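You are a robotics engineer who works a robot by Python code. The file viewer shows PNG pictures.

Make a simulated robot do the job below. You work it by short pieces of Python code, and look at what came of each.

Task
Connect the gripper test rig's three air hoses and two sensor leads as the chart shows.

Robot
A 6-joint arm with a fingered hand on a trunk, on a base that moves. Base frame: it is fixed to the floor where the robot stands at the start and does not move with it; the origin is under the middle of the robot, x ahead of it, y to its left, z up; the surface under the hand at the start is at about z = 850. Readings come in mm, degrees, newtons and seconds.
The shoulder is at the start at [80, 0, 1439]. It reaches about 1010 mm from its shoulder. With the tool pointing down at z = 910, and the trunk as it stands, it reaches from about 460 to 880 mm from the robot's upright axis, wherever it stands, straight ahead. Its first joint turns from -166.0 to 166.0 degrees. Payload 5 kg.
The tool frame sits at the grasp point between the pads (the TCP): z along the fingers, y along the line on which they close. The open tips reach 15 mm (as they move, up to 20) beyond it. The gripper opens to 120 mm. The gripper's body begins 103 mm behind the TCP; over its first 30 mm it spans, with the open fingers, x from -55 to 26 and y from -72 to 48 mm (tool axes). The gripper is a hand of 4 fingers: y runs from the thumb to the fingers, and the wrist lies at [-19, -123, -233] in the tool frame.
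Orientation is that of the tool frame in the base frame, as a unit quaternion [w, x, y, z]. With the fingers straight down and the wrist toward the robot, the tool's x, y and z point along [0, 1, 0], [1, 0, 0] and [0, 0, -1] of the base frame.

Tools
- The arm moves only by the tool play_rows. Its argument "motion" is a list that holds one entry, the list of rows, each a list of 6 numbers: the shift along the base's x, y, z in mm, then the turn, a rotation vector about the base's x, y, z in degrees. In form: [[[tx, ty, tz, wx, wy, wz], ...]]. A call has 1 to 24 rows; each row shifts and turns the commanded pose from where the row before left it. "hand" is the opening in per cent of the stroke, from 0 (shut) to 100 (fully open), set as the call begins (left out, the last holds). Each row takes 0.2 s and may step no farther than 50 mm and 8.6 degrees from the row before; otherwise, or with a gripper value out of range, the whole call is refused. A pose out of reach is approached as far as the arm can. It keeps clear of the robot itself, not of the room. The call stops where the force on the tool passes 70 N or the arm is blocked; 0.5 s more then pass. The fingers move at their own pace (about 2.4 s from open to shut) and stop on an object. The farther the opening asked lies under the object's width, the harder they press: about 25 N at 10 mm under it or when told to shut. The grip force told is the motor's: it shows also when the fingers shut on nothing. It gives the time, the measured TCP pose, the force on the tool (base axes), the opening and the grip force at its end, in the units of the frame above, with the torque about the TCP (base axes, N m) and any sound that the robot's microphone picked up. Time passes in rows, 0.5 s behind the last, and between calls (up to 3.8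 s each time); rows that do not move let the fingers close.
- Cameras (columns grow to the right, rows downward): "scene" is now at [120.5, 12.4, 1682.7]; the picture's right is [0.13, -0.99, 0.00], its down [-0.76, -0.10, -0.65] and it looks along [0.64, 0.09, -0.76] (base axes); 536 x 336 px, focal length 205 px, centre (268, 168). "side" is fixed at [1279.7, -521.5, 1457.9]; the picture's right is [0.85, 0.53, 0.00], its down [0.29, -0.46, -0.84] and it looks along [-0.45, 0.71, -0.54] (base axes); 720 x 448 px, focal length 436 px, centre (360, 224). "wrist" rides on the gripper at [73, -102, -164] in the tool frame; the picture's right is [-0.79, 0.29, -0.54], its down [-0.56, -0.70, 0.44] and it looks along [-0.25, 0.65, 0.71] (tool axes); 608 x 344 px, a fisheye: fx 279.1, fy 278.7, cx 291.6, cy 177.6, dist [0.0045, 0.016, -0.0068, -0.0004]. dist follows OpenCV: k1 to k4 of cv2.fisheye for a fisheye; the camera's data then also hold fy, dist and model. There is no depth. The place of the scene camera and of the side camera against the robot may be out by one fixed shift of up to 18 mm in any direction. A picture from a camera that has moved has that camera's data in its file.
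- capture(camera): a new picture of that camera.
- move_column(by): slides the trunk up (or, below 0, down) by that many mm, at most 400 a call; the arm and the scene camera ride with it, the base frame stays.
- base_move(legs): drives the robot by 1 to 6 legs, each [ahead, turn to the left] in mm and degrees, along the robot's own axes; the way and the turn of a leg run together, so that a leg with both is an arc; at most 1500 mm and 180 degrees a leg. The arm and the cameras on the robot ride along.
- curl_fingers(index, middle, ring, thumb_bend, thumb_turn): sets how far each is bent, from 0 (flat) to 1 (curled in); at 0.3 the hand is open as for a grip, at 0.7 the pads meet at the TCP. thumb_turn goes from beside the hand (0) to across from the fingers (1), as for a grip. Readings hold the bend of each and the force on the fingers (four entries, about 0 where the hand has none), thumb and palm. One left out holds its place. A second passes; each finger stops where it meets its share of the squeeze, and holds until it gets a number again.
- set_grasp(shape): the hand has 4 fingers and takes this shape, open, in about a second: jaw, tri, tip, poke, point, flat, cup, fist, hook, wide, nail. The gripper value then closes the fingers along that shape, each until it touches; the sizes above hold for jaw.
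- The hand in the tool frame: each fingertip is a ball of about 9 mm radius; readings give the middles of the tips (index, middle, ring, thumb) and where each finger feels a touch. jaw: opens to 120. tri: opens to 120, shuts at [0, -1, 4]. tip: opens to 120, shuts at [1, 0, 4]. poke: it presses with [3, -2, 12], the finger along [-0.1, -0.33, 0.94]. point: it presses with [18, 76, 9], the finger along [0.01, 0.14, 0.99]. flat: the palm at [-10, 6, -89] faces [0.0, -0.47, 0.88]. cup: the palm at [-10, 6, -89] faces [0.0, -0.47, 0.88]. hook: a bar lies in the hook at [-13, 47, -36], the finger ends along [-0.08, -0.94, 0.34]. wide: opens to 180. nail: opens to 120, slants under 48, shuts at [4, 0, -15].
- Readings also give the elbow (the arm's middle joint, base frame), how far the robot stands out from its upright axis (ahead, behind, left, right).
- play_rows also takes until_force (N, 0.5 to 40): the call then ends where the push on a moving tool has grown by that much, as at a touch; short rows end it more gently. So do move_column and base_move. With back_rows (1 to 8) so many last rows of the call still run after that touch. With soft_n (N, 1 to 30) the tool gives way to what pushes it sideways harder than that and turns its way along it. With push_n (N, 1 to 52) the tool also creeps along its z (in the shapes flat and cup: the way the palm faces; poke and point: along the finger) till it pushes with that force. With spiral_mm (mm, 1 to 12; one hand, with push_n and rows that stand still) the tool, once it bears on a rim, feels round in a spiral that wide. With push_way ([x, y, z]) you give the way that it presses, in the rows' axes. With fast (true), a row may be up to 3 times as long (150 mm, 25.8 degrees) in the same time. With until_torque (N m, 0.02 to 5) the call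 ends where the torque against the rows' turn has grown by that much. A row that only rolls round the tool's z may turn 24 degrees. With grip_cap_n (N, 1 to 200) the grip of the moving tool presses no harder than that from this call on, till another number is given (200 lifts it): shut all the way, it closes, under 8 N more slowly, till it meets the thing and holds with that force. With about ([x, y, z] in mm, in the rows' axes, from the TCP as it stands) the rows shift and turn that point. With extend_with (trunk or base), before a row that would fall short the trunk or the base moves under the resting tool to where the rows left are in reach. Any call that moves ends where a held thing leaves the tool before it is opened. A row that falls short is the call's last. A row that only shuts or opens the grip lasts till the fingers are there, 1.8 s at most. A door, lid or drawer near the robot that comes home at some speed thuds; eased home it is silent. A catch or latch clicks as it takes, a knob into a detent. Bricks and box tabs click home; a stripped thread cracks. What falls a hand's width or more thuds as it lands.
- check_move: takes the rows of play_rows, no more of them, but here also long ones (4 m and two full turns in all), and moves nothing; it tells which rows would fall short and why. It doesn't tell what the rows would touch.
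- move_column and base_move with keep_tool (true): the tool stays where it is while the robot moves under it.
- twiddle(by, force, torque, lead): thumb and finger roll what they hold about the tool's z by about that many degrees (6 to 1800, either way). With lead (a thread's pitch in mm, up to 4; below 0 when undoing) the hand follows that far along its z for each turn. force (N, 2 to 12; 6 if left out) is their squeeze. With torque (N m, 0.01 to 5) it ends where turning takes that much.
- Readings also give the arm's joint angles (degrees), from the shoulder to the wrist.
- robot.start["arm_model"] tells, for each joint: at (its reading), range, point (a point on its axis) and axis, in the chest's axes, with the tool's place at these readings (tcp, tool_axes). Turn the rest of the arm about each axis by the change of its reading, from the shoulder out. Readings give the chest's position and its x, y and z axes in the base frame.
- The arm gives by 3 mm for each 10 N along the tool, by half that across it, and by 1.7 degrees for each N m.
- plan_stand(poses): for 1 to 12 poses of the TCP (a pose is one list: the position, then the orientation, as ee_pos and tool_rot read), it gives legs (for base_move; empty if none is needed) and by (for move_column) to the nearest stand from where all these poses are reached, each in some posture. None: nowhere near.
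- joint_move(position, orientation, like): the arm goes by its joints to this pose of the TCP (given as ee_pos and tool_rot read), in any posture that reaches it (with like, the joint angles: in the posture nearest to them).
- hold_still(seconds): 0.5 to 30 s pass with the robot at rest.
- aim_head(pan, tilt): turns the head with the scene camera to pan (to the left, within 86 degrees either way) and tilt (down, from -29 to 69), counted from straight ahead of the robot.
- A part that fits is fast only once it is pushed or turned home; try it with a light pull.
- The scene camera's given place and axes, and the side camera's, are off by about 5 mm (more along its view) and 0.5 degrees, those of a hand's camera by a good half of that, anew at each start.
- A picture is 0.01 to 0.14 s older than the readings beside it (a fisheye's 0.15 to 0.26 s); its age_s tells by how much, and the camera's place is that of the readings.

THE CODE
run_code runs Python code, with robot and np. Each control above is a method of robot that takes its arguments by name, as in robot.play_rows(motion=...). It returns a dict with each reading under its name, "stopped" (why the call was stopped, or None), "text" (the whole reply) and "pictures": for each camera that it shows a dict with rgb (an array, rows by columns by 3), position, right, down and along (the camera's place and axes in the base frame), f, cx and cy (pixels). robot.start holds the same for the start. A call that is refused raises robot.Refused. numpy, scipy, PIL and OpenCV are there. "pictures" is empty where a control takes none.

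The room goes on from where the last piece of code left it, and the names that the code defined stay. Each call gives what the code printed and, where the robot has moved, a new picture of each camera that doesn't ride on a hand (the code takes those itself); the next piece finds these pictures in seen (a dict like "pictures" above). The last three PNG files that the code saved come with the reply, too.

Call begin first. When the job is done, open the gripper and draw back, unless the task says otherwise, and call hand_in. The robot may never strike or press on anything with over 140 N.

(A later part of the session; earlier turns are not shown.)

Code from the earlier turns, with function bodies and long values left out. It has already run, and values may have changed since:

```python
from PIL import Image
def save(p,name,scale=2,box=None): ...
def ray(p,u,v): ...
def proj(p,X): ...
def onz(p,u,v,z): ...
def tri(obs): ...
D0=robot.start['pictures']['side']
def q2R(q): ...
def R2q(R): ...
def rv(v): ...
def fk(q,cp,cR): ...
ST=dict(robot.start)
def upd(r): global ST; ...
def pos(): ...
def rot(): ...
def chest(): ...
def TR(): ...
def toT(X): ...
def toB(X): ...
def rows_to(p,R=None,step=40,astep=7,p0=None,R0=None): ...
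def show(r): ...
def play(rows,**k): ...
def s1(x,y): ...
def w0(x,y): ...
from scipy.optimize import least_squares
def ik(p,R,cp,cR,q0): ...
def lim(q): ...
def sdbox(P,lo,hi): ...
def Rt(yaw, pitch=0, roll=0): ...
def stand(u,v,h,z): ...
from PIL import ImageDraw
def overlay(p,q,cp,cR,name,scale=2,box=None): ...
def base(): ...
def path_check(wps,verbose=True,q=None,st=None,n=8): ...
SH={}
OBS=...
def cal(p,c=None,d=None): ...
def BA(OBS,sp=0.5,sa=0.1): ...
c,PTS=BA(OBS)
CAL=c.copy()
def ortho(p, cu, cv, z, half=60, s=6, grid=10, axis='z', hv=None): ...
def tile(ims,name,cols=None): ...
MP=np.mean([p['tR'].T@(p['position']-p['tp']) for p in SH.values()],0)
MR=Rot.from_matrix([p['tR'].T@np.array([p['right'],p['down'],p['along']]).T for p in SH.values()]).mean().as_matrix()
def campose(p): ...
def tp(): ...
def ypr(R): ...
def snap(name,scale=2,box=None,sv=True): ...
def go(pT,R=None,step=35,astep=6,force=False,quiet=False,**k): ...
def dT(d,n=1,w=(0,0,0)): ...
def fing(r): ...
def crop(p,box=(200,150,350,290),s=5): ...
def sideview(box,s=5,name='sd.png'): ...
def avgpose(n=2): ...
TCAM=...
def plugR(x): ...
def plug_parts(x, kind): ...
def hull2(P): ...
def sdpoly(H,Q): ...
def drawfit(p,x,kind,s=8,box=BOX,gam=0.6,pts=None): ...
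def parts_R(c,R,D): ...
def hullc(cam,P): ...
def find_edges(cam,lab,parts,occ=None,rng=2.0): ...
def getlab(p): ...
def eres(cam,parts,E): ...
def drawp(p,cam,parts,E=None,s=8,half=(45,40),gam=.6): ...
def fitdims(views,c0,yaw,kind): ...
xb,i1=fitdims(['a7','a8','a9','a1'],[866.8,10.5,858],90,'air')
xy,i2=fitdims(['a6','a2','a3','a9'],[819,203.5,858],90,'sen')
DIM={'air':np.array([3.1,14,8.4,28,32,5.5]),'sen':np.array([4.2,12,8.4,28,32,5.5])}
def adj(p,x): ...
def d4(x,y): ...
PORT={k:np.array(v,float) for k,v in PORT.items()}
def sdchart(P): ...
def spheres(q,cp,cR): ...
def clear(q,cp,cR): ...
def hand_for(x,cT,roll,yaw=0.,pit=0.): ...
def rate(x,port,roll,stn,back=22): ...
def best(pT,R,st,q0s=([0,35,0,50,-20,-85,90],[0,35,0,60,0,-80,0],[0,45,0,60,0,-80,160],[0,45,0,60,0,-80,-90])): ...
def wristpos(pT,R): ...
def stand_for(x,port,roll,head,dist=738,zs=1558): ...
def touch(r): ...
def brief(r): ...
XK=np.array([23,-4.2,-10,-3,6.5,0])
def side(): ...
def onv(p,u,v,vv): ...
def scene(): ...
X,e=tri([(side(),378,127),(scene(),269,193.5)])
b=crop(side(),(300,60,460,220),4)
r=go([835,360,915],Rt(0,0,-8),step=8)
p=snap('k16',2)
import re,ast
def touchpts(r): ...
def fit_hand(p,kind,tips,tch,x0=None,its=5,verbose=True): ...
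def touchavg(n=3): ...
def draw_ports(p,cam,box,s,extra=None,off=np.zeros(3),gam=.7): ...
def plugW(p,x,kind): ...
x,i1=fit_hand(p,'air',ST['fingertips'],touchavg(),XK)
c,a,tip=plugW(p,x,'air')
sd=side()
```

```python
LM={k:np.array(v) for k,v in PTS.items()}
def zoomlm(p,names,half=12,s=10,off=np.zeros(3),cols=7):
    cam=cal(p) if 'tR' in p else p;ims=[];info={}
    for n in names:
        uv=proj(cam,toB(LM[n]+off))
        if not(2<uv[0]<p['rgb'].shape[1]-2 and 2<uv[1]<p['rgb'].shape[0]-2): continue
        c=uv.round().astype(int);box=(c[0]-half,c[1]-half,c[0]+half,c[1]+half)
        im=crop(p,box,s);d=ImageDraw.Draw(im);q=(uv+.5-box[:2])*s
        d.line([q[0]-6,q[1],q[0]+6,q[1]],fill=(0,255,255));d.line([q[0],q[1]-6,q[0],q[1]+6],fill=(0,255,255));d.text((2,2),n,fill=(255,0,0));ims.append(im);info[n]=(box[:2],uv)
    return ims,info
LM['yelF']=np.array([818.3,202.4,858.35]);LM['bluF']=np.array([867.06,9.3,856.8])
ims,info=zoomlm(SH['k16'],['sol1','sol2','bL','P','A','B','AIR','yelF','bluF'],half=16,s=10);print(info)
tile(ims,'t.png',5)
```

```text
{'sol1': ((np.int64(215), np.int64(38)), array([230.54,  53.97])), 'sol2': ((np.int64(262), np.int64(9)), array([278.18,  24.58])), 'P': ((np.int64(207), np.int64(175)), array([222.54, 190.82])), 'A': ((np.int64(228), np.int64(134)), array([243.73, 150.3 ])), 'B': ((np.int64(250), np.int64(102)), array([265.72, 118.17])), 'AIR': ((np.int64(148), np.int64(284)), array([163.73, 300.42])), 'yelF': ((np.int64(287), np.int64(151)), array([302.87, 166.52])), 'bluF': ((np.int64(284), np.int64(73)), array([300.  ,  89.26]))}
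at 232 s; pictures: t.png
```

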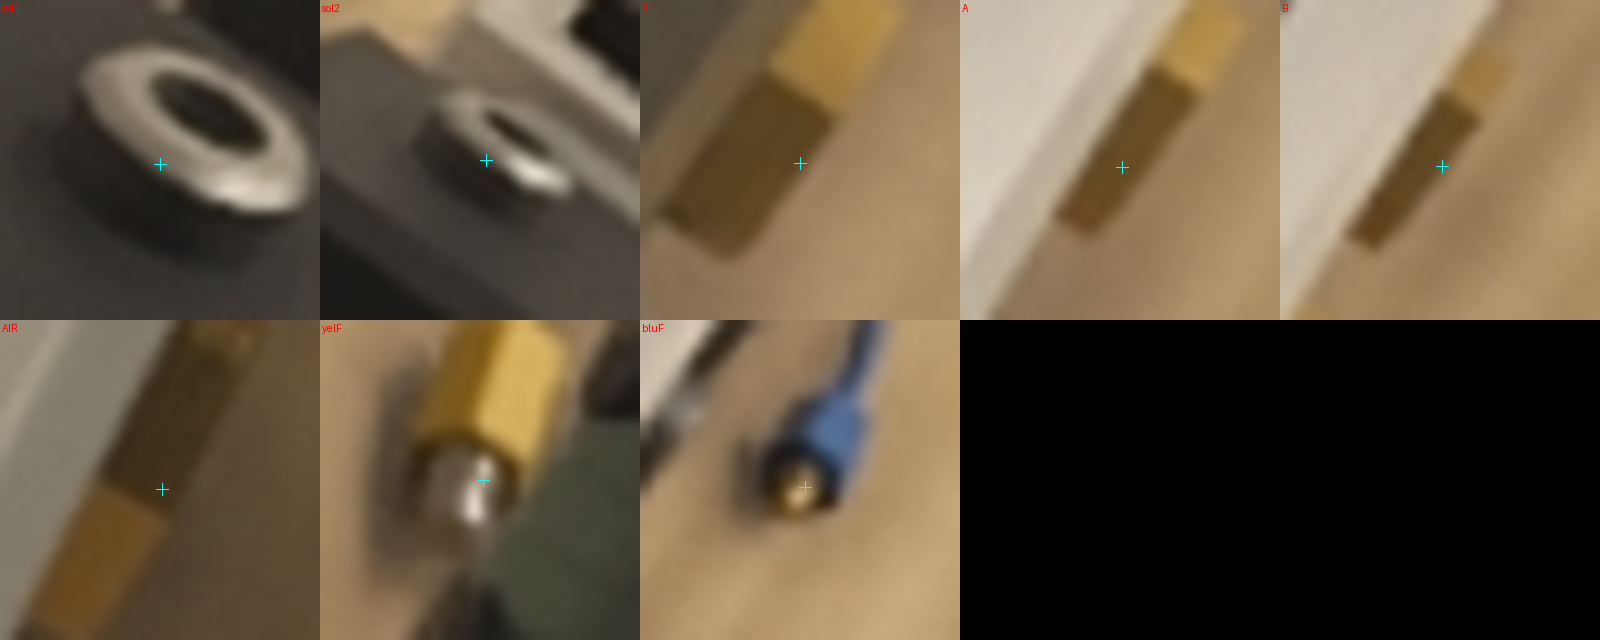

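```python
HEXV={'l':[0,12,0],'tl':[0,6,10.4],'tr':[0,-6,10.4],'r':[0,-12,0],'bl':[0,6,-10.4]}
for k in ('AIR','P','A','B','OPEN','SHUT'):
    for n,v in HEXV.items(): LM[k+'_'+n]=PORT[k]+v
def pnp(p,obs,sa=0.1):
    cam=cal(p);X=np.array([LM[k] for k in obs])@TR().T;uv=np.array(list(obs.values()),float)
    s=least_squares(lambda x:np.r_[(proj(adj(cam,np.r_[toB(x[:3]),x[3:]]),X)-uv).ravel()/.4,x[:3]/6,x[3:]/sa],np.zeros(6),loss='soft_l1')
    print('camera offset (table axes)',s.x,'sd',np.sqrt(np.diag(np.linalg.inv(s.jac.T@s.jac)))[:3]);print(dict(zip(obs,(s.fun[:-6]*.4).reshape(-1,2).round(1).tolist())));return s.x
p=SH['k16']
obs={'sol1':(215+21.2-.5,38+11.3-.5),'sol2':(262+19.7-.5,9+13.3-.5),'P_tl':(226,186),'P_tr':(232.8,175.7),'A_tl':(251.5,143),'B_tl':(269.7,113.3),'AIR_tl':(164.3,303.5),'yelF':(287+14.8-.5,151+16-.5),'bluF':(284+16-.5,73+15.8-.5)}
print({k:proj(cal(p),toB(LM[k])).round(1).tolist() for k in ('AIR_l','AIR_tl','AIR_tr','P_tl','P_tr','P_l')})
o=pnp(p,obs)
cam=adj(cal(p),np.r_[toB(o[:3]),o[3:]])
tile([draw_ports(p,cam,(200,100,290,220),8),draw_ports(p,cam,(130,240,200,340),8)],'t.png')
```

```text
{'AIR_l': [155.1, 320.0], 'AIR_tl': [163.5, 307.7], 'AIR_tr': [173.1, 288.3], 'P_tl': [225.7, 189.2], 'P_tr': [232.0, 178.2], 'P_l': [216.5, 202.5]}
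camera offset (table axes) [ 0.73  1.93 -3.53 -0.6   0.43  0.03] sd [1.08 0.6  0.81]
{'sol1': [-1.4, 0.5], 'sol2': [-1.0, 0.7], 'P_tl': [0.8, -0.2], 'P_tr': [0.3, -0.7], 'A_tl': [0.4, -0.5], 'B_tl': [-0.0, -0.3], 'AIR_tl': [-0.2, 0.8], 'yelF': [1.1, -1.0], 'bluF': [-0.0, 0.5]}
at 232 s; pictures: t.png
```

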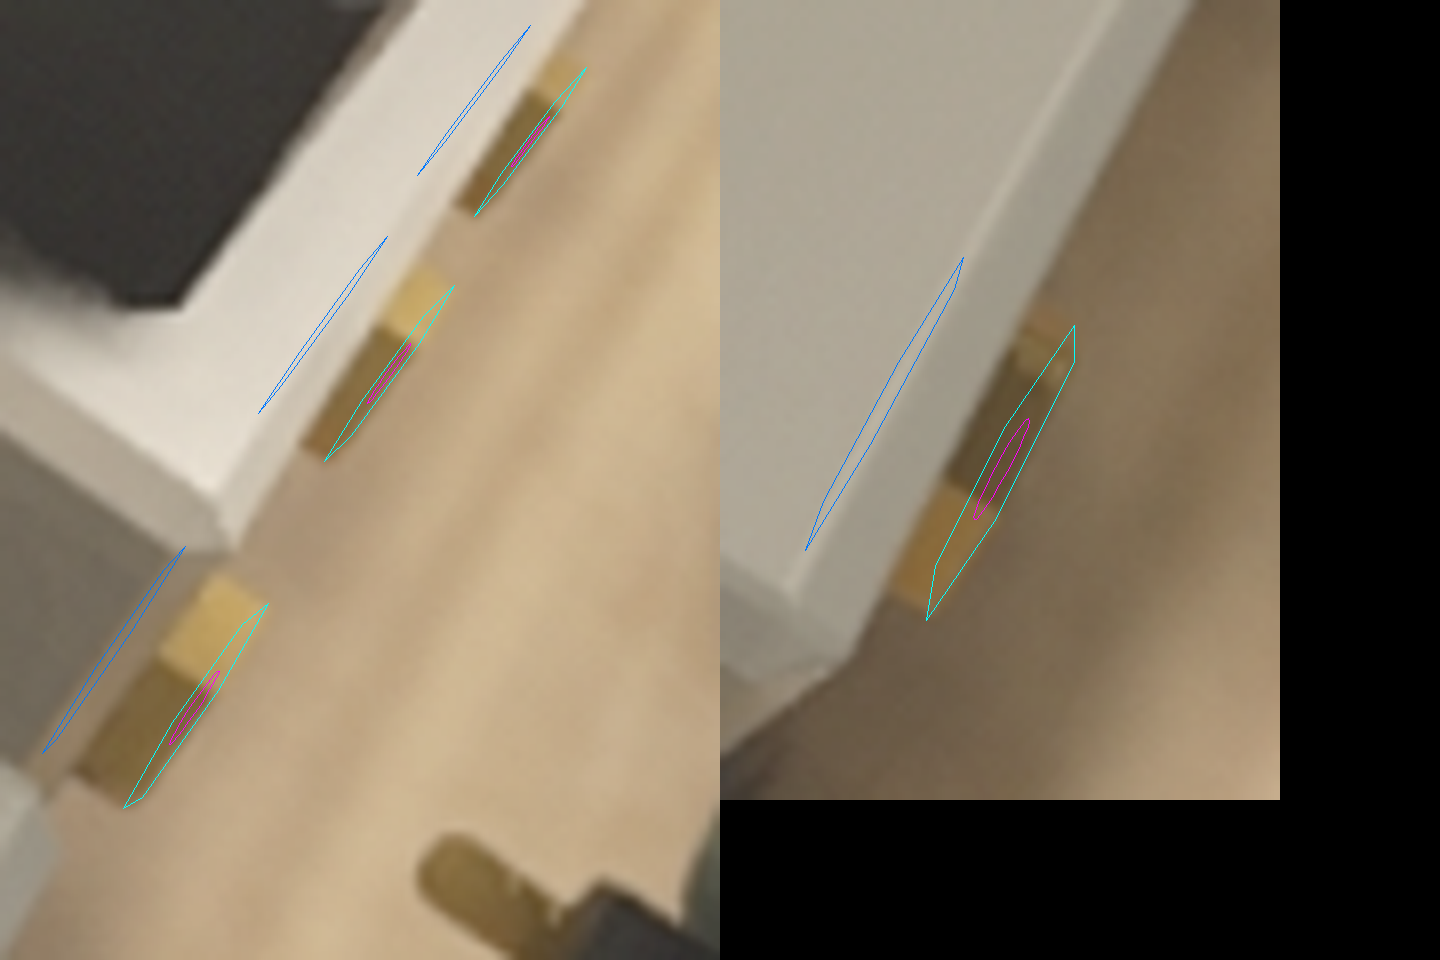

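```python
OFF=np.array([-0.4,0.3,-2.8])   # true minus read position of the plug
XP=np.array([23,-3.8,-8.3,2.3,1.8,0])
pT,R=hand_for(XP,PORT['P']-OFF-[36,0,0],-8);print(pT,ypr(R))
r=go(pT,R,step=6);p=snap('k17',2)
x,i1=fit_hand(p,'air',ST['fingertips'],touchavg(2),XP)
c,a,tip=plugW(p,x,'air');print('face',c,'axis',a,'tip',tip,'ee-cam',toT(pos()-p['tp']))
ims,info=zoomlm(p,['sol1','sol2','P_tl','P_tr','A_tl','B_tl','AIR_tl','AIR_tr','yelF','bluF'],half=12,s=12,off=-OFF);print({k:(int(v[0][0]),int(v[0][1])) for k,v in info.items()})
tile(ims,'t.png',5)
sd=side()
tile([i1,draw_ports(sd,sd,(365,130,410,170),16,extra=[[c+OFF-32*a,tip+OFF],[c+OFF+[0,0,8],c+OFF-[0,0,8]]])],'t2.png')
```

```text
[837.32 346.77 903.95] [ 2.32  2.12 -7.92]
stop: None | T [837.72 346.38 901.8 ] F [ 0.33  1.05 -0.4 ] tq [-0.02  0.01 -0.01] w 4.5 17.9 q [26.5, 39.5, 0.0, 62.8, -39.3, -80.7, 58.8] t 237.2
   > touch: [[0.1, 5.1, -7.4], -, -, [0.9, -8.5, -10.5]]
   > joints allow a turn about the tool's z of: [30.0, -130.0]
k17 T [836.47 347.07 902.72] ypr [ 2.4   1.95 -7.62]
  fit 73.8 [20.5  -2.12 -7.    4.7  -5.78  2.61]
  fit 73.4 [20.57 -2.18 -7.35  4.48 -6.53 -8.48]
  fit 72.7 [20.42 -1.68 -6.31  5.89 -7.52  3.19]
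  tip [34.38 -0.98 -5.59] touch mid [ 0.23 -2.33 -9.38]
face [857.06 350.88 908.69] axis [ 0.99 -0.06 -0.12] tip [870.93 350.08 906.97] ee-cam [ 0.95 -0.13  0.48]
{'sol1': (235, 18), 'sol2': (284, -1), 'P_tl': (219, 171), 'P_tr': (226, 160), 'A_tl': (248, 126), 'B_tl': (268, 96), 'AIR_tl': (142, 302), 'AIR_tr': (154, 280), 'yelF': (299, 154), 'bluF': (298, 75)}
at 244 s; pictures: scene, side, k17.png, t.png, t2.png
```

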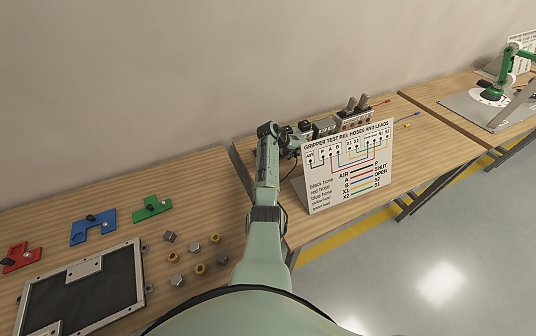

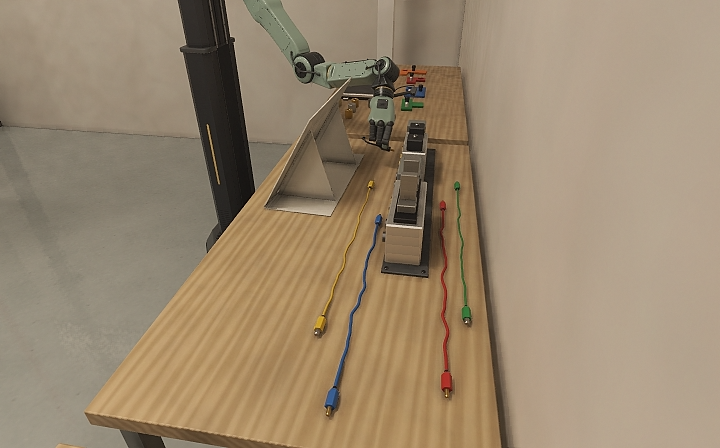

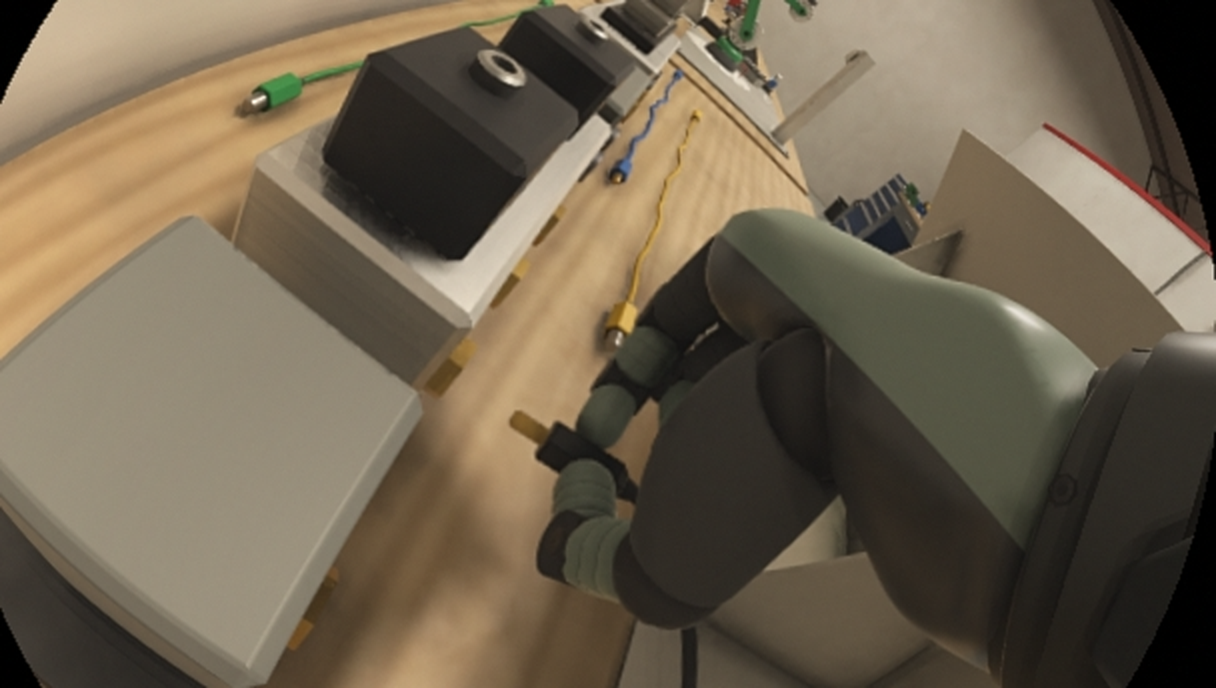

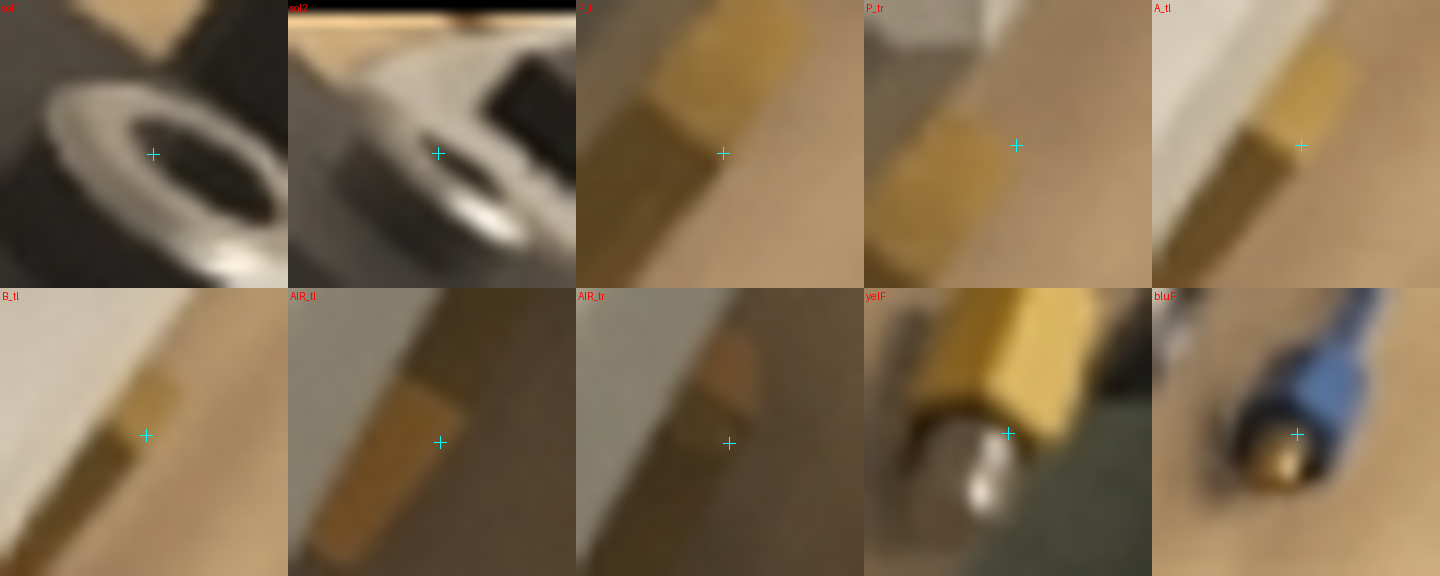

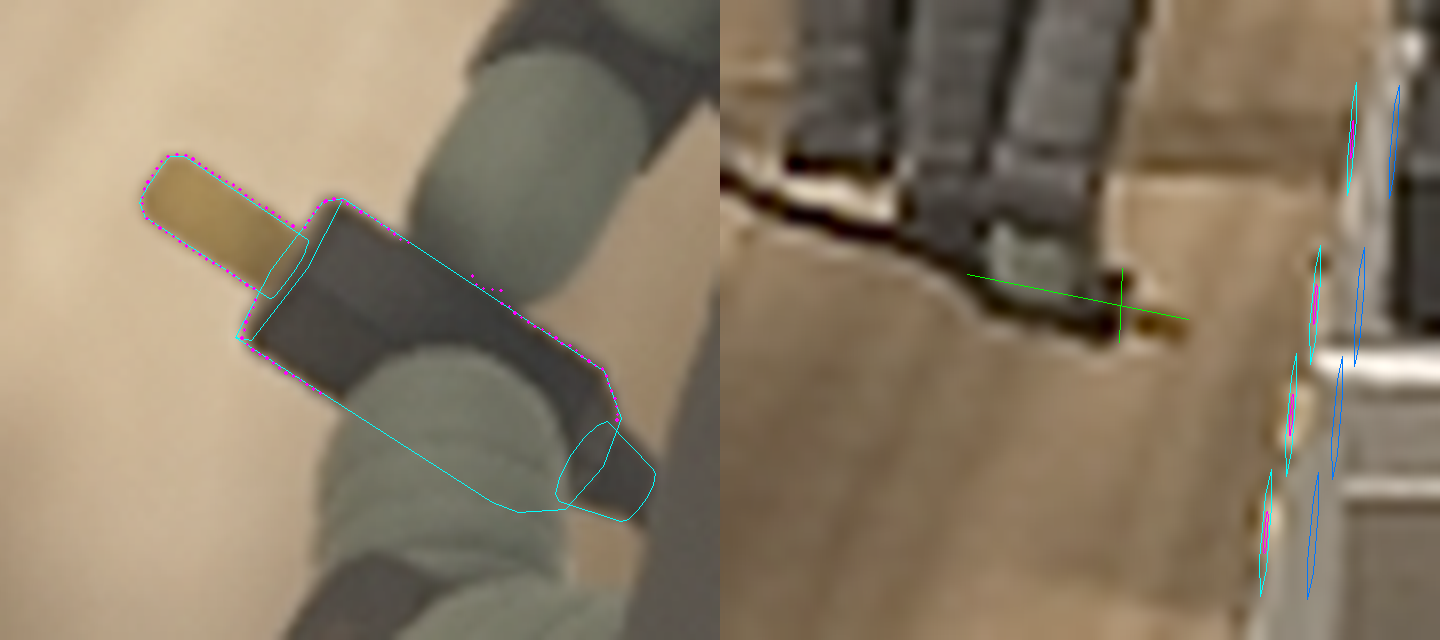

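```python
O2={v:{n:(a/2-.5,b/2-.5) for n,(a,b) in o.items()} for v,o in OBS.items()}
O2['k1']={n:(a/2-.5,b/2-.5) for n,(a,b) in dict(OPEN=(552,87),SHUT=(618,135),S1=(681,186),cR=(405,287)).items()}
O2['k15']={n:(a/2-.5,b/2-.5) for n,(a,b) in dict(sol1=(340,537),sol2=(375,469),cR=(500,498)).items()}
O2['k16']=dict(obs)
O2['k17']={'sol1':(251.6,31.7),'sol2':(298.25,12.5),'P_tl':(230.9,183.2),'P_tr':(238.1,171.6),'A_tl':(259.8,139.1),'B_tl':(279.4,109.6),'AIR_tl':(156.4,311.9),'AIR_tr':(168.2,290.7),'yelF':(308.2,166),'bluF':(308.4,87.4)}
for xx,vs,n in ((xb,['a7','a8','a9','a1'],'bluF'),(xy,['a6','a2','a3','a9'],'yelF')):
    for i,v in enumerate(vs): O2[v][n]=tuple(proj(cal(SH[v]),toB(xx[:3]))+xx[11+2*i:13+2*i])
GROUP={v:0 for v in O2};GROUP.update(k15=1,k16=1,k17=1)
def BA2(O,sp=0.8,sa=0.15,verbose=True):
    base_=lambda n:n.split('_')[0]
    names=sorted({base_(n) for o in O.values() for n in o});views=list(O);G=max(GROUP[v] for v in views)
    X0=np.array([LM[n] for n in names]);nv=len(views)
    def un(x): return x[:6],x[6:6+6*nv].reshape(-1,6),np.r_[np.zeros(3),x[6+6*nv:6+6*nv+3*G]].reshape(-1,3),x[6+6*nv+3*G:].reshape(-1,3)
    def res(x,raw=False):
        c,D,B,X=un(x);out=[]
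        for i,v in enumerate(views):
            p=cal(SH[v],c,D[i]);b=B[GROUP[v]];p=adj(p,np.r_[toB([b[0],b[1],0]),0,0,b[2]])
            P=np.array([X[names.index(base_(n))]+(HEXV[n.split('_')[1]] if '_' in n else np.zeros(3)) for n in O[v]])
            out.append((np.atleast_2d(proj(p,P@TR().T))-np.array(list(O[v].values()))).ravel()/0.4)
        if raw: return out
        Pp=np.array([X[names.index(k)] for k in PORT]);A=np.c_[np.ones(10),Pp[:,1]];lin=Pp[:,0]-A@np.linalg.lstsq(A,Pp[:,0],rcond=None)[0]
        return np.concatenate(out+[c[:3]/3,c[3:]/.35,(D[:,:3]/sp).ravel(),(D[:,3:]/sa).ravel(),(B[1:]/[4,4,.4]).ravel(),(Pp[:,2]-Pp[:,2].mean())/.2,lin/.2])
    s=least_squares(res,np.r_[CAL,np.zeros(6*nv+3*G),X0.ravel()],loss='soft_l1',max_nfev=30)
    c,D,B,X=un(s.x);sd=np.sqrt(np.diag(np.linalg.inv(s.jac.T@s.jac)))
    if verbose:
        print('cal',c,'sd',sd[:6],'cost',s.cost,'base',B[1:])
        for v,o,d in zip(views,res(s.x,True),D): print(v,'rms',(np.sqrt((o**2).mean())*.4).round(2),'d',toT(d[:3]),toT(d[3:]))
        for n,x in zip(names,X): print(n,x,end='; ')
    return c,dict(zip(views,D)),B,dict(zip(names,X))
c2,Dv,Bg,X2=BA2(O2)
```

```text
cal [ 0.82 -3.73 -0.65 -0.27 -0.04 -0.03] sd [1.09 1.12 2.52 0.13 0.12 0.14] cost 53.51038625279243 base [[ 0.05  1.22 -0.04]]
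a1 rms 0.5 d [ 0.02 -0.31  0.23] [-0.07 -0.02  0.08]
a2 rms 0.35 d [-0.51  0.01  0.91] [-0.   -0.   -0.03]
a3 rms 0.27 d [ 0.34  0.39 -0.17] [ 0.06 -0.06  0.03]
a4 rms 0.19 d [-0.16 -0.35  0.35] [ 0.16 -0.08 -0.03]
a5 rms 0.11 d [-0.14 -0.34  0.21] [-0.02  0.01 -0.06]
a6 rms 0.1 d [-0.03  0.08  0.23] [ 0.03  0.04 -0.03]
a7 rms 0.53 d [ 0.23  0.34 -0.18] [-0.03 -0.03  0.02]
a8 rms 0.37 d [ 0.34 -0.33  0.08] [ 0.03 -0.01 -0.15]
a9 rms 0.5 d [-0.37  0.02  0.44] [-0.06 -0.09  0.04]
k1 rms 0.19 d [ 0.32  0.65 -0.3 ] [0.12 0.08 0.05]
k15 rms 0.23 d [-0.43  0.1  -0.09] [ 0.01  0.07 -0.01]
k16 rms 0.27 d [-0.14 -0.18 -1.45] [0.01 0.08 0.02]
k17 rms 0.37 d [ 0.61  0.14 -0.95] [ 0.03  0.05 -0.01]
A [896.97 298.28 908.91]; AIR [896.79 443.32 908.9 ]; B [897.1  242.52 908.9 ]; OPEN [897.72   9.47 908.87]; P [897.   353.11 908.92]; S1 [ 897.92 -101.25  908.92]; S2 [ 898.06 -156.8   908.88]; SHUT [897.81 -45.82 908.93]; X1 [897.4  155.74 908.87]; X2 [897.55 100.64 908.83]; bL [911.84 491.85 858.57]; bR [ 912.63 -203.83  855.59]; bluF [868.07   9.42 857.28]; cL [761.76 424.33 849.46]; cR [735.55   2.58 851.93]; sol1 [939.51 347.44 999.12]; sol2 [939.38 247.11 999.41]; yelF [818.82 202.94 856.96];
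at 244 s; pictures: none, as the robot has not moved
```

```python
CAL=c2.copy();LM.update(X2)
for k in PORT: PORT[k]=X2[k].copy()
for k in ('AIR','P','A','B','OPEN','SHUT'):
    for n,v in HEXV.items(): LM[k+'_'+n]=PORT[k]+v
RC=rv(CAL[3:])@MR
TCAM.update(position=MP+CAL[:3],right=RC[:,0],down=RC[:,1],along=RC[:,2])
sp=[(LM['sol1'],d4(708,258)),(LM['sol2'],d4(702,302)),(LM['cR'],d4(363,625)),(LM['cL'],d4(500,378)),(LM['bR'],d4(585,832)),(LM['bluF']-[0,16,0],d4(553,637)),(LM['yelF']-[0,16,0],d4(523,498)),([654.5,-69,857.5],d4(213,660))]
s=least_squares(lambda x:np.r_[np.ravel([proj(adj(D0,x),toB(X))-uv for X,uv in sp])/.5,x[:3]/10,x[3:]/.5],np.zeros(6),loss='soft_l1');SX=s.x;print(SX,s.fun[:-6]*.5)
OFF=np.array([0.3,1.2,-1.0])
def measure(kind,x0,name='m',box=None):
    p=snap(name,sv=False);p['ee']=pos()
    x,i1=fit_hand(p,kind,ST['fingertips'],touchavg(2),x0)
    c,a,tip=plugW(p,x,kind);d=toT(p['ee']-p['tp'])/2+OFF;c=c+d;tip=tip+d
    print('face',c,'axis yaw,pitch-up',np.degrees([np.arctan2(a[1],a[0]),np.arcsin(a[2])]),'tip',tip,'ee-cam',toT(p['ee']-p['tp']))
    sd=side();uv=proj(sd,toB(c)).round().astype(int);cam=adj(cal(p),np.r_[toB(d),0,0,0])
    i2=draw_ports(sd,sd,(uv[0]-20,uv[1]-18,uv[0]+20,uv[1]+18),14,extra=[[c-32*a,tip],[c+[0,0,8],c-[0,0,8]]])
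    i3=draw_ports(p,cam,(190,130,300,240),6,extra=[[tip,tip+[25,0,0]]])
    o=Image.new('RGB',(720+560+660,660));o.paste(i1,(0,0));o.paste(i2,(720,0));o.paste(i3,(1280,0));o.save('t.png')
    return x,c,a,tip
def rel(dTv,R=None,x=None,step=5,astep=2,**k):
    # shift the plug's face by dTv and turn the hand to R about that point
    p0,R0=tp();d=np.array(dTv,float);R=R0 if R is None else R
    if x is not None: d=d+toT((R0-R)@x[:3])
    tgt=toT(p0)+d
    if not path_check([(tgt,R)],verbose=False,n=3): path_check([(tgt,R)],n=3)
    r=play(rows_to(p0+toB(d),R,step,astep,p0,R0),**k);return r
x,c,a,tip=measure('air',[20.5,-2.1,-7,4.7,-6,0],'k18')
R=hand_for(x,c,-8)[1];print(ypr(R))
r=rel(PORT['P']-[33,0,0]-c,R,x);show(r)
x,c,a,tip=measure('air',x,'k19');print('tip-port',tip-PORT['P'])
```

```text
[ 4.8  -3.83  9.33  0.04  0.02 -0.02] [ 0.4  -0.62 -0.19 -0.07 -0.48 -0.9  -0.23  0.27  0.02 -0.03  0.16  0.56  0.09  0.53  0.16 -0.03]
k18 T [836.55 347.04 902.72] ypr [ 2.39  1.95 -7.62]
  fit 77.0 [22.16 -3.86 -8.05 -0.3  -6.84 -8.21]
  fit 75.8 [21.96 -3.33 -6.92  1.19 -8.14  5.97]
  fit 75.7 [21.94 -3.29 -6.85  1.15 -8.11  6.02]
  tip [36.06 -3.94 -6.38] touch mid [ 2.8  -2.38 -9.05]
face [859.49 353.92 908.72] axis yaw,pitch-up [ 1.52 -8.75] tip [873.32 354.29 906.59] ee-cam [ 0.86 -0.09  0.58]
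[-0.31 -6.88 -7.96]
stop: None | T [842.99 345.5  900.5 ] F [ 0.32 -0.78  0.4 ] tq [ 0.05 -0.03 -0.01] w 5.2 17.8 q [27.4, 35.8, 0.0, 68.3, -36.7, -77.0, 63.9] t 256.4
   > touch: [[5.3, 5.0, -7.9], -, -, [3.5, -10.1, -9.9]]
   > joints allow a turn about the tool's z of: [50.0, -140.0]
k19 T [842.86 348.39 900.09] ypr [-0.51 -6.69 -7.89]
  fit 75.7 [22.94 -3.13 -7.39  3.41 -8.88 -8.67]
  fit 75.7 [22.93 -3.11 -7.35  3.44 -8.93 -8.7 ]
  fit 73.9 [22.75 -2.71 -6.46  4.46 -9.47  4.32]
  tip [36.75 -2.31 -5.23] touch mid [ 4.75 -2.3  -8.75]
face [865.18 352.54 908.73] axis yaw,pitch-up [-4.16 -1.72] tip [879.13 351.52 908.32] ee-cam [ 0.11 -2.66  0.31]
tip-port [-17.86  -1.59  -0.6 ]
at 263 s; pictures: scene, side, t.png
```

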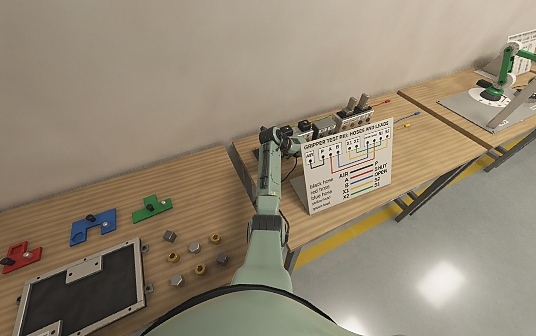

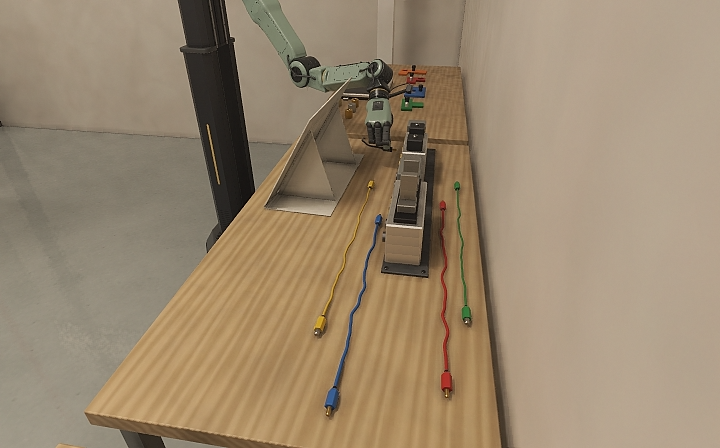

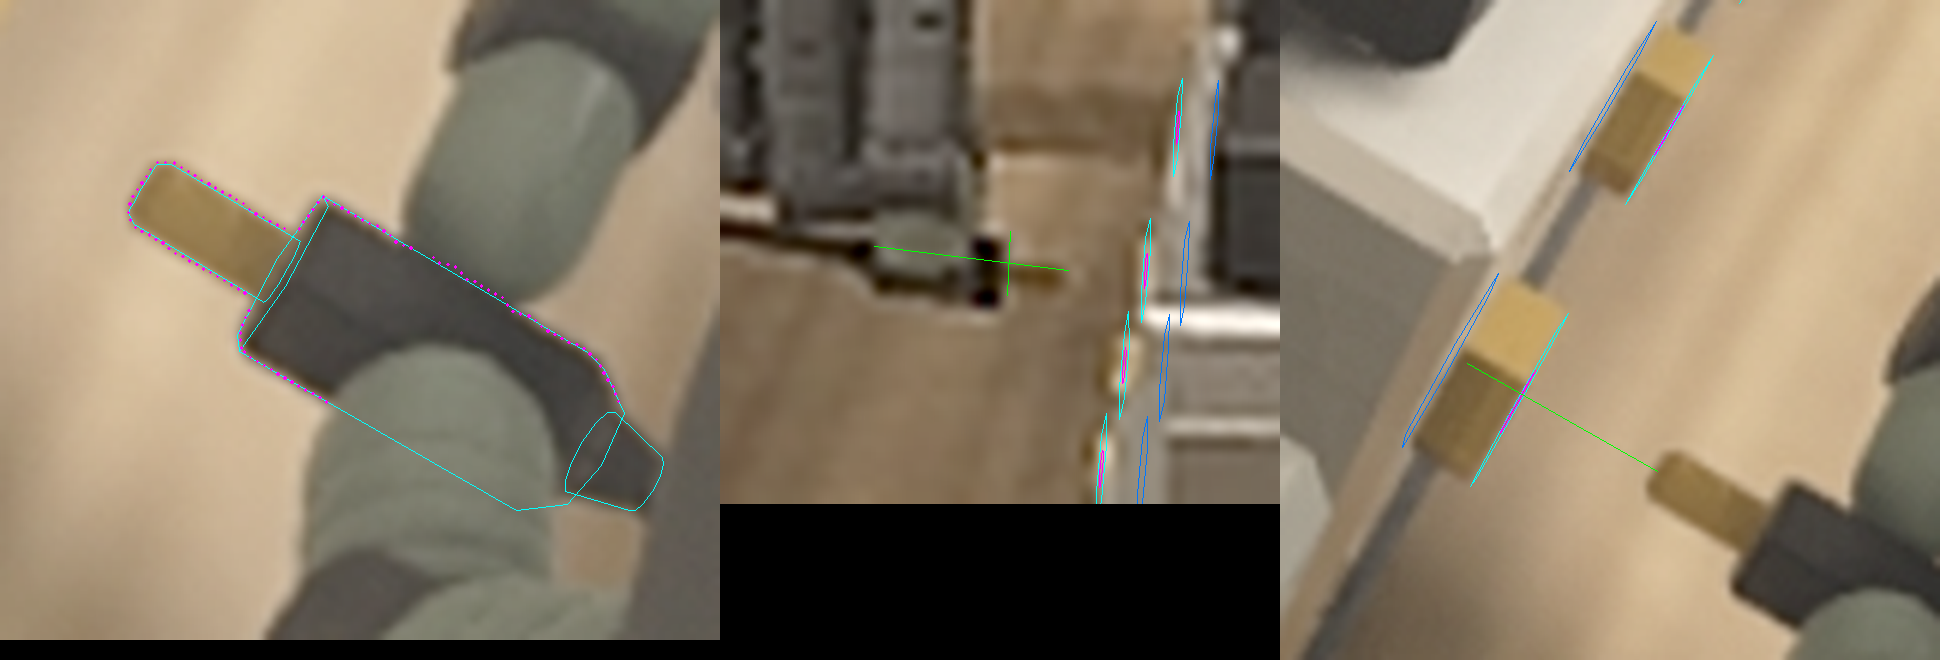

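```python
r=play(dT([12,1.4,1.0],4)+[[0]*6]);show(r)
pa=snap('k20',sv=False);u0=toT(pos())[0]
r=play(dT([20,0,0],20),until_force=4);show(r);brief(r)
pb=snap('k21',sv=False);print('advance',toT(pos())[0]-u0)
tile([crop(pa,(220,160,330,270),7),crop(pb,(220,160,330,270),7)],'t.png')
```

```text
stop: None | T [856.03 348.76 902.1 ] F [-0.13  1.25 -0.6 ] tq [ 0.03 -0.   -0.02] w 5.0 17.9 q [26.6, 37.6, 0.0, 65.3, -37.2, -76.5, 65.2] t 267.9
   > touch: [[1.1, 3.7, -7.2], -, -, [3.1, -10.2, -10.0]]
   > joints allow a turn about the tool's z of: [40.0, -130.0]
k20 T [854.9  348.93 902.57] ypr [-0.37 -6.61 -7.89]
stop: stopped in row 13: the force on the tool changed by as much as was asked; the commanded pose now lies on the row's line, as far along as the tool got | T [862.86 348.53 902.2 ] F [-2.12 -0.42 -0.1 ] tq [-0.    0.02 -0.06] w 4.5 18.0 q [26.3, 39.0, 0.0, 62.7, -37.5, -75.7, 66.2] t 272.1
   > touch: [[7.2, 5.1, -8.1], -, -, [2.5, -8.4, -10.1]]
   > joints allow a turn about the tool's z of: [40.0, -130.0]
   > stopped in row 13: the force on the tool changed by as much as was asked; the commanded pose now lies on the row's line, as far along as the tool got
272.1 w 4.5 18.0 I [8.3, 9.9, -13.8] T [1.1, -16.3, -15.8] ['touch: [[7.2, 5.1, -8.1], -, -, [2.5, -8.4, -10.1]]'] 18.5 18.3 stopped in row 13: the force on the tool changed by as much as was asked; the commanded pose now lies on the row's line, as far along as the tool got
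k21 T [862.85 349.3  900.73] ypr [-0.43 -6.63 -7.79]
advance 6.968491351916214
at 273 s; pictures: scene, side, t.png
```

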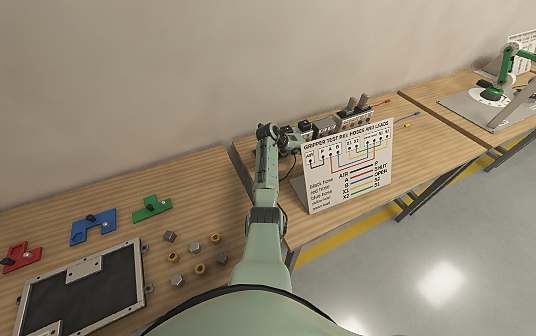

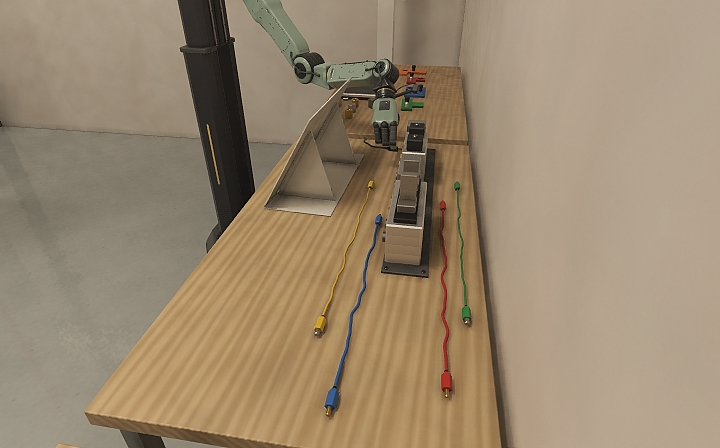

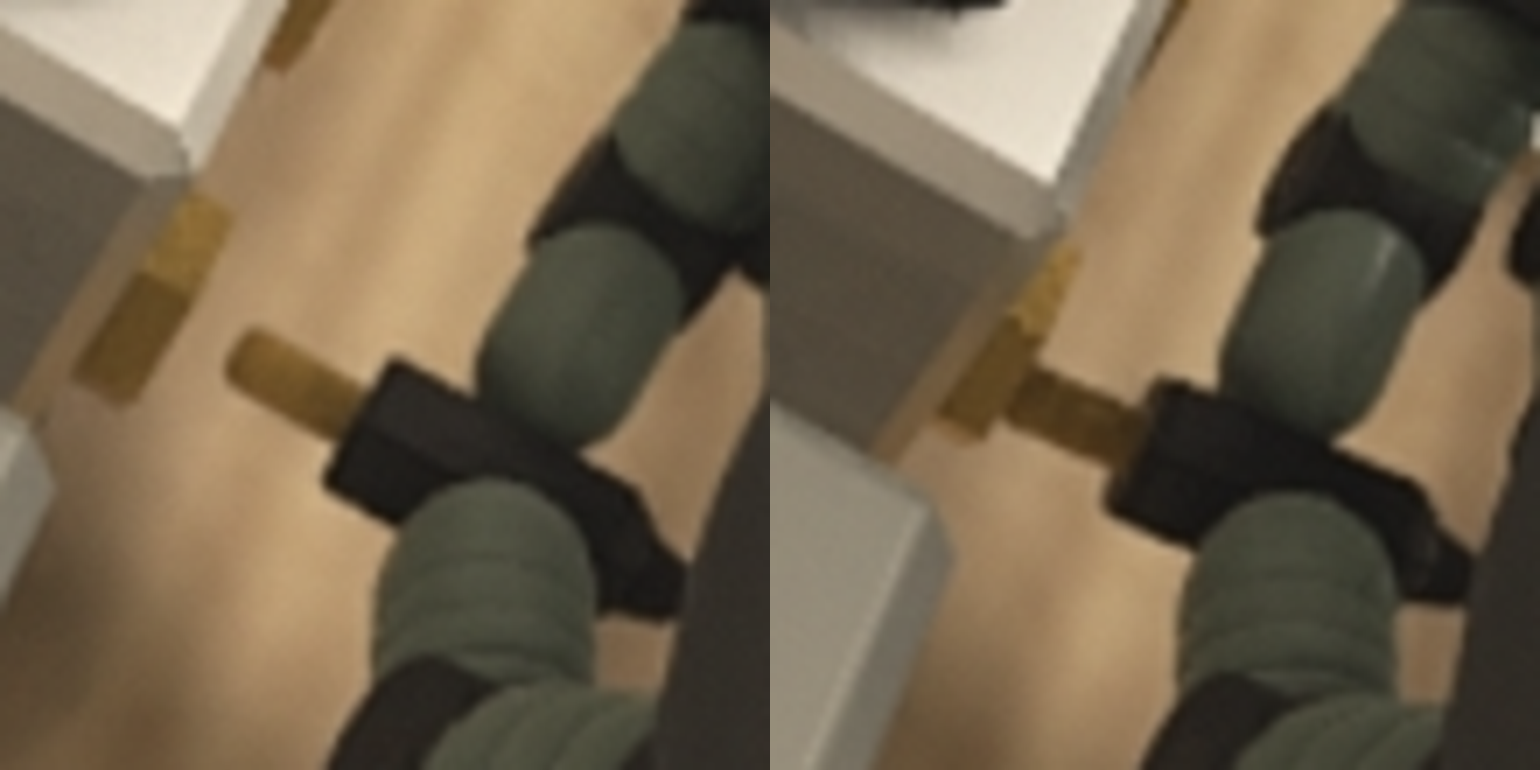

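```python
r=play(dT([-9,0,0],3)+[[0]*6]);brief(r)
x,c,a,tip=measure('air',[22,-5,-8,-5,-7,0],'k22');print('tip-port',tip-PORT['P'])
```

```text
273.9 w 4.2 17.6 I [8.2, 9.7, -14.4] T [4.0, -16.0, -15.1] ['touch: [[7.7, 5.2, -7.8], -, -, [2.8, -10.2, -9.8]]'] 16.7 17.1 None
k22 T [856.35 348.37 901.34] ypr [-0.44 -6.67 -7.86]
  fit 75.8 [22.48 -4.96 -7.27 -2.35 -4.35 -6.75]
  fit 75.6 [22.51 -5.16 -7.33 -1.77 -4.13  4.79]
  fit 72.5 [ 23.14  -6.92 -10.34  -4.88   0.18  -1.2 ]
  tip [36.43 -5.53 -6.21] touch mid [ 5.12 -3.05 -8.75]
face [877.99 355.27 909.88] axis yaw,pitch-up [2.2  1.97] tip [891.97 355.81 910.37] ee-cam [-0.38 -0.78  0.96]
tip-port [-5.02  2.69  1.45]
at 276 s; pictures: scene, side, t.png
```

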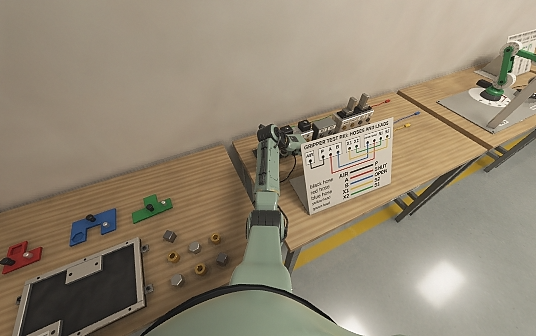

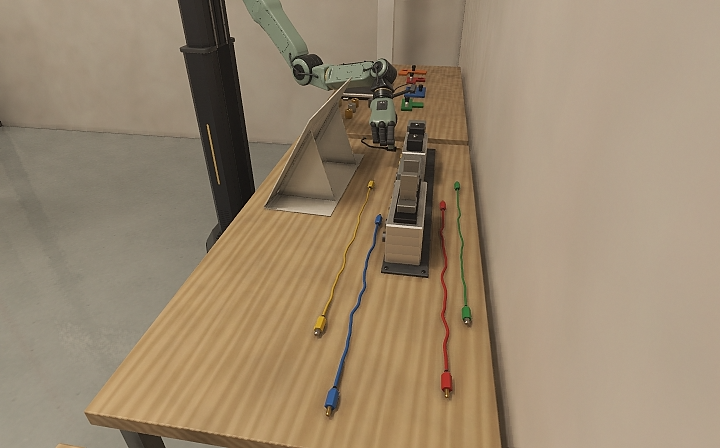

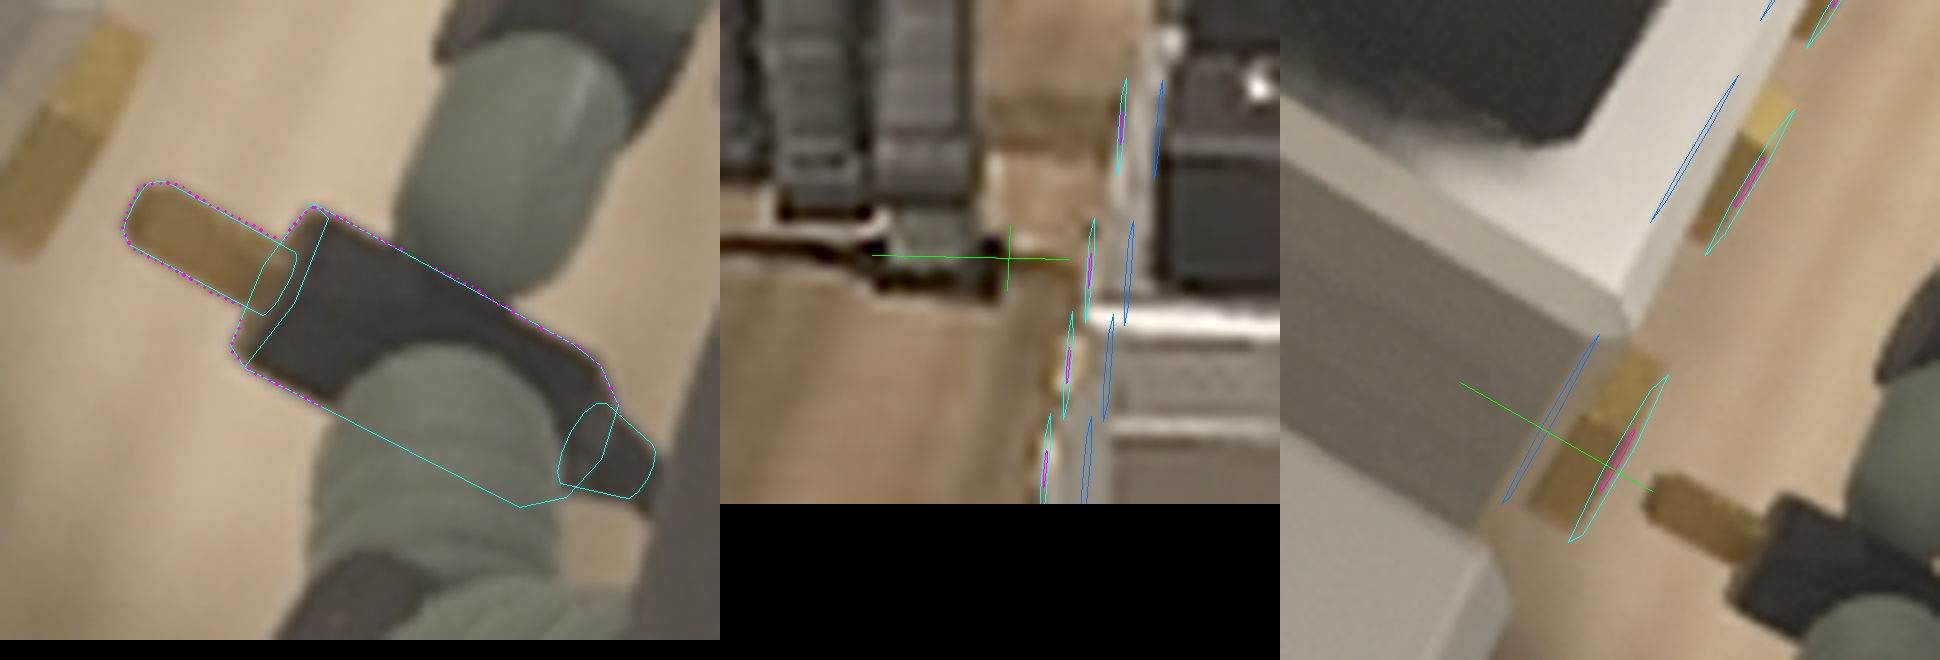

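```python
def probe(d=12,f=1.5,name='pr',step=1.0):
    pa=snap(name+'a',sv=False);u0=toT(pos()+pa['tp'])[0]/2
    r=play(dT([d,0,0],int(round(d/step))),until_force=f);show(r)
    pb=snap(name+'b',sv=False);print('advance',toT(pos()+pb['tp'])[0]/2-u0)
    tile([crop(pa,(220,170,320,270),8),crop(pb,(220,170,320,270),8)],'t.png')
    return r
r=play(dT([1.5,-2.9,0.6],2)+[[0]*6])
r=probe(12,1.5)
```

```text
pra T [855.85 346.55 901.9 ] ypr [-0.39 -6.62 -7.9 ]
stop: stopped in row 4: the force on the tool changed by as much as was asked; the commanded pose now lies on the row's line, as far along as the tool got | T [860.05 346.45 901.6 ] F [ 0.6 -0.9 -0.1] tq [ 0.    0.   -0.01] w 3.6 17.9 q [26.7, 38.3, 0.0, 63.9, -37.2, -75.9, 65.5] t 279.0
   > touch: [[7.6, 4.0, -9.6], -, -, [3.7, -11.4, -6.2]]
   > joints allow a turn about the tool's z of: [40.0, -130.0]
   > stopped in row 4: the force on the tool changed by as much as was asked; the commanded pose now lies on the row's line, as far along as the tool got
prb T [859.65 346.75 902.03] ypr [-0.34 -6.61 -7.96]
advance 3.103906214126823
at 280 s; pictures: scene, side, t.png
```

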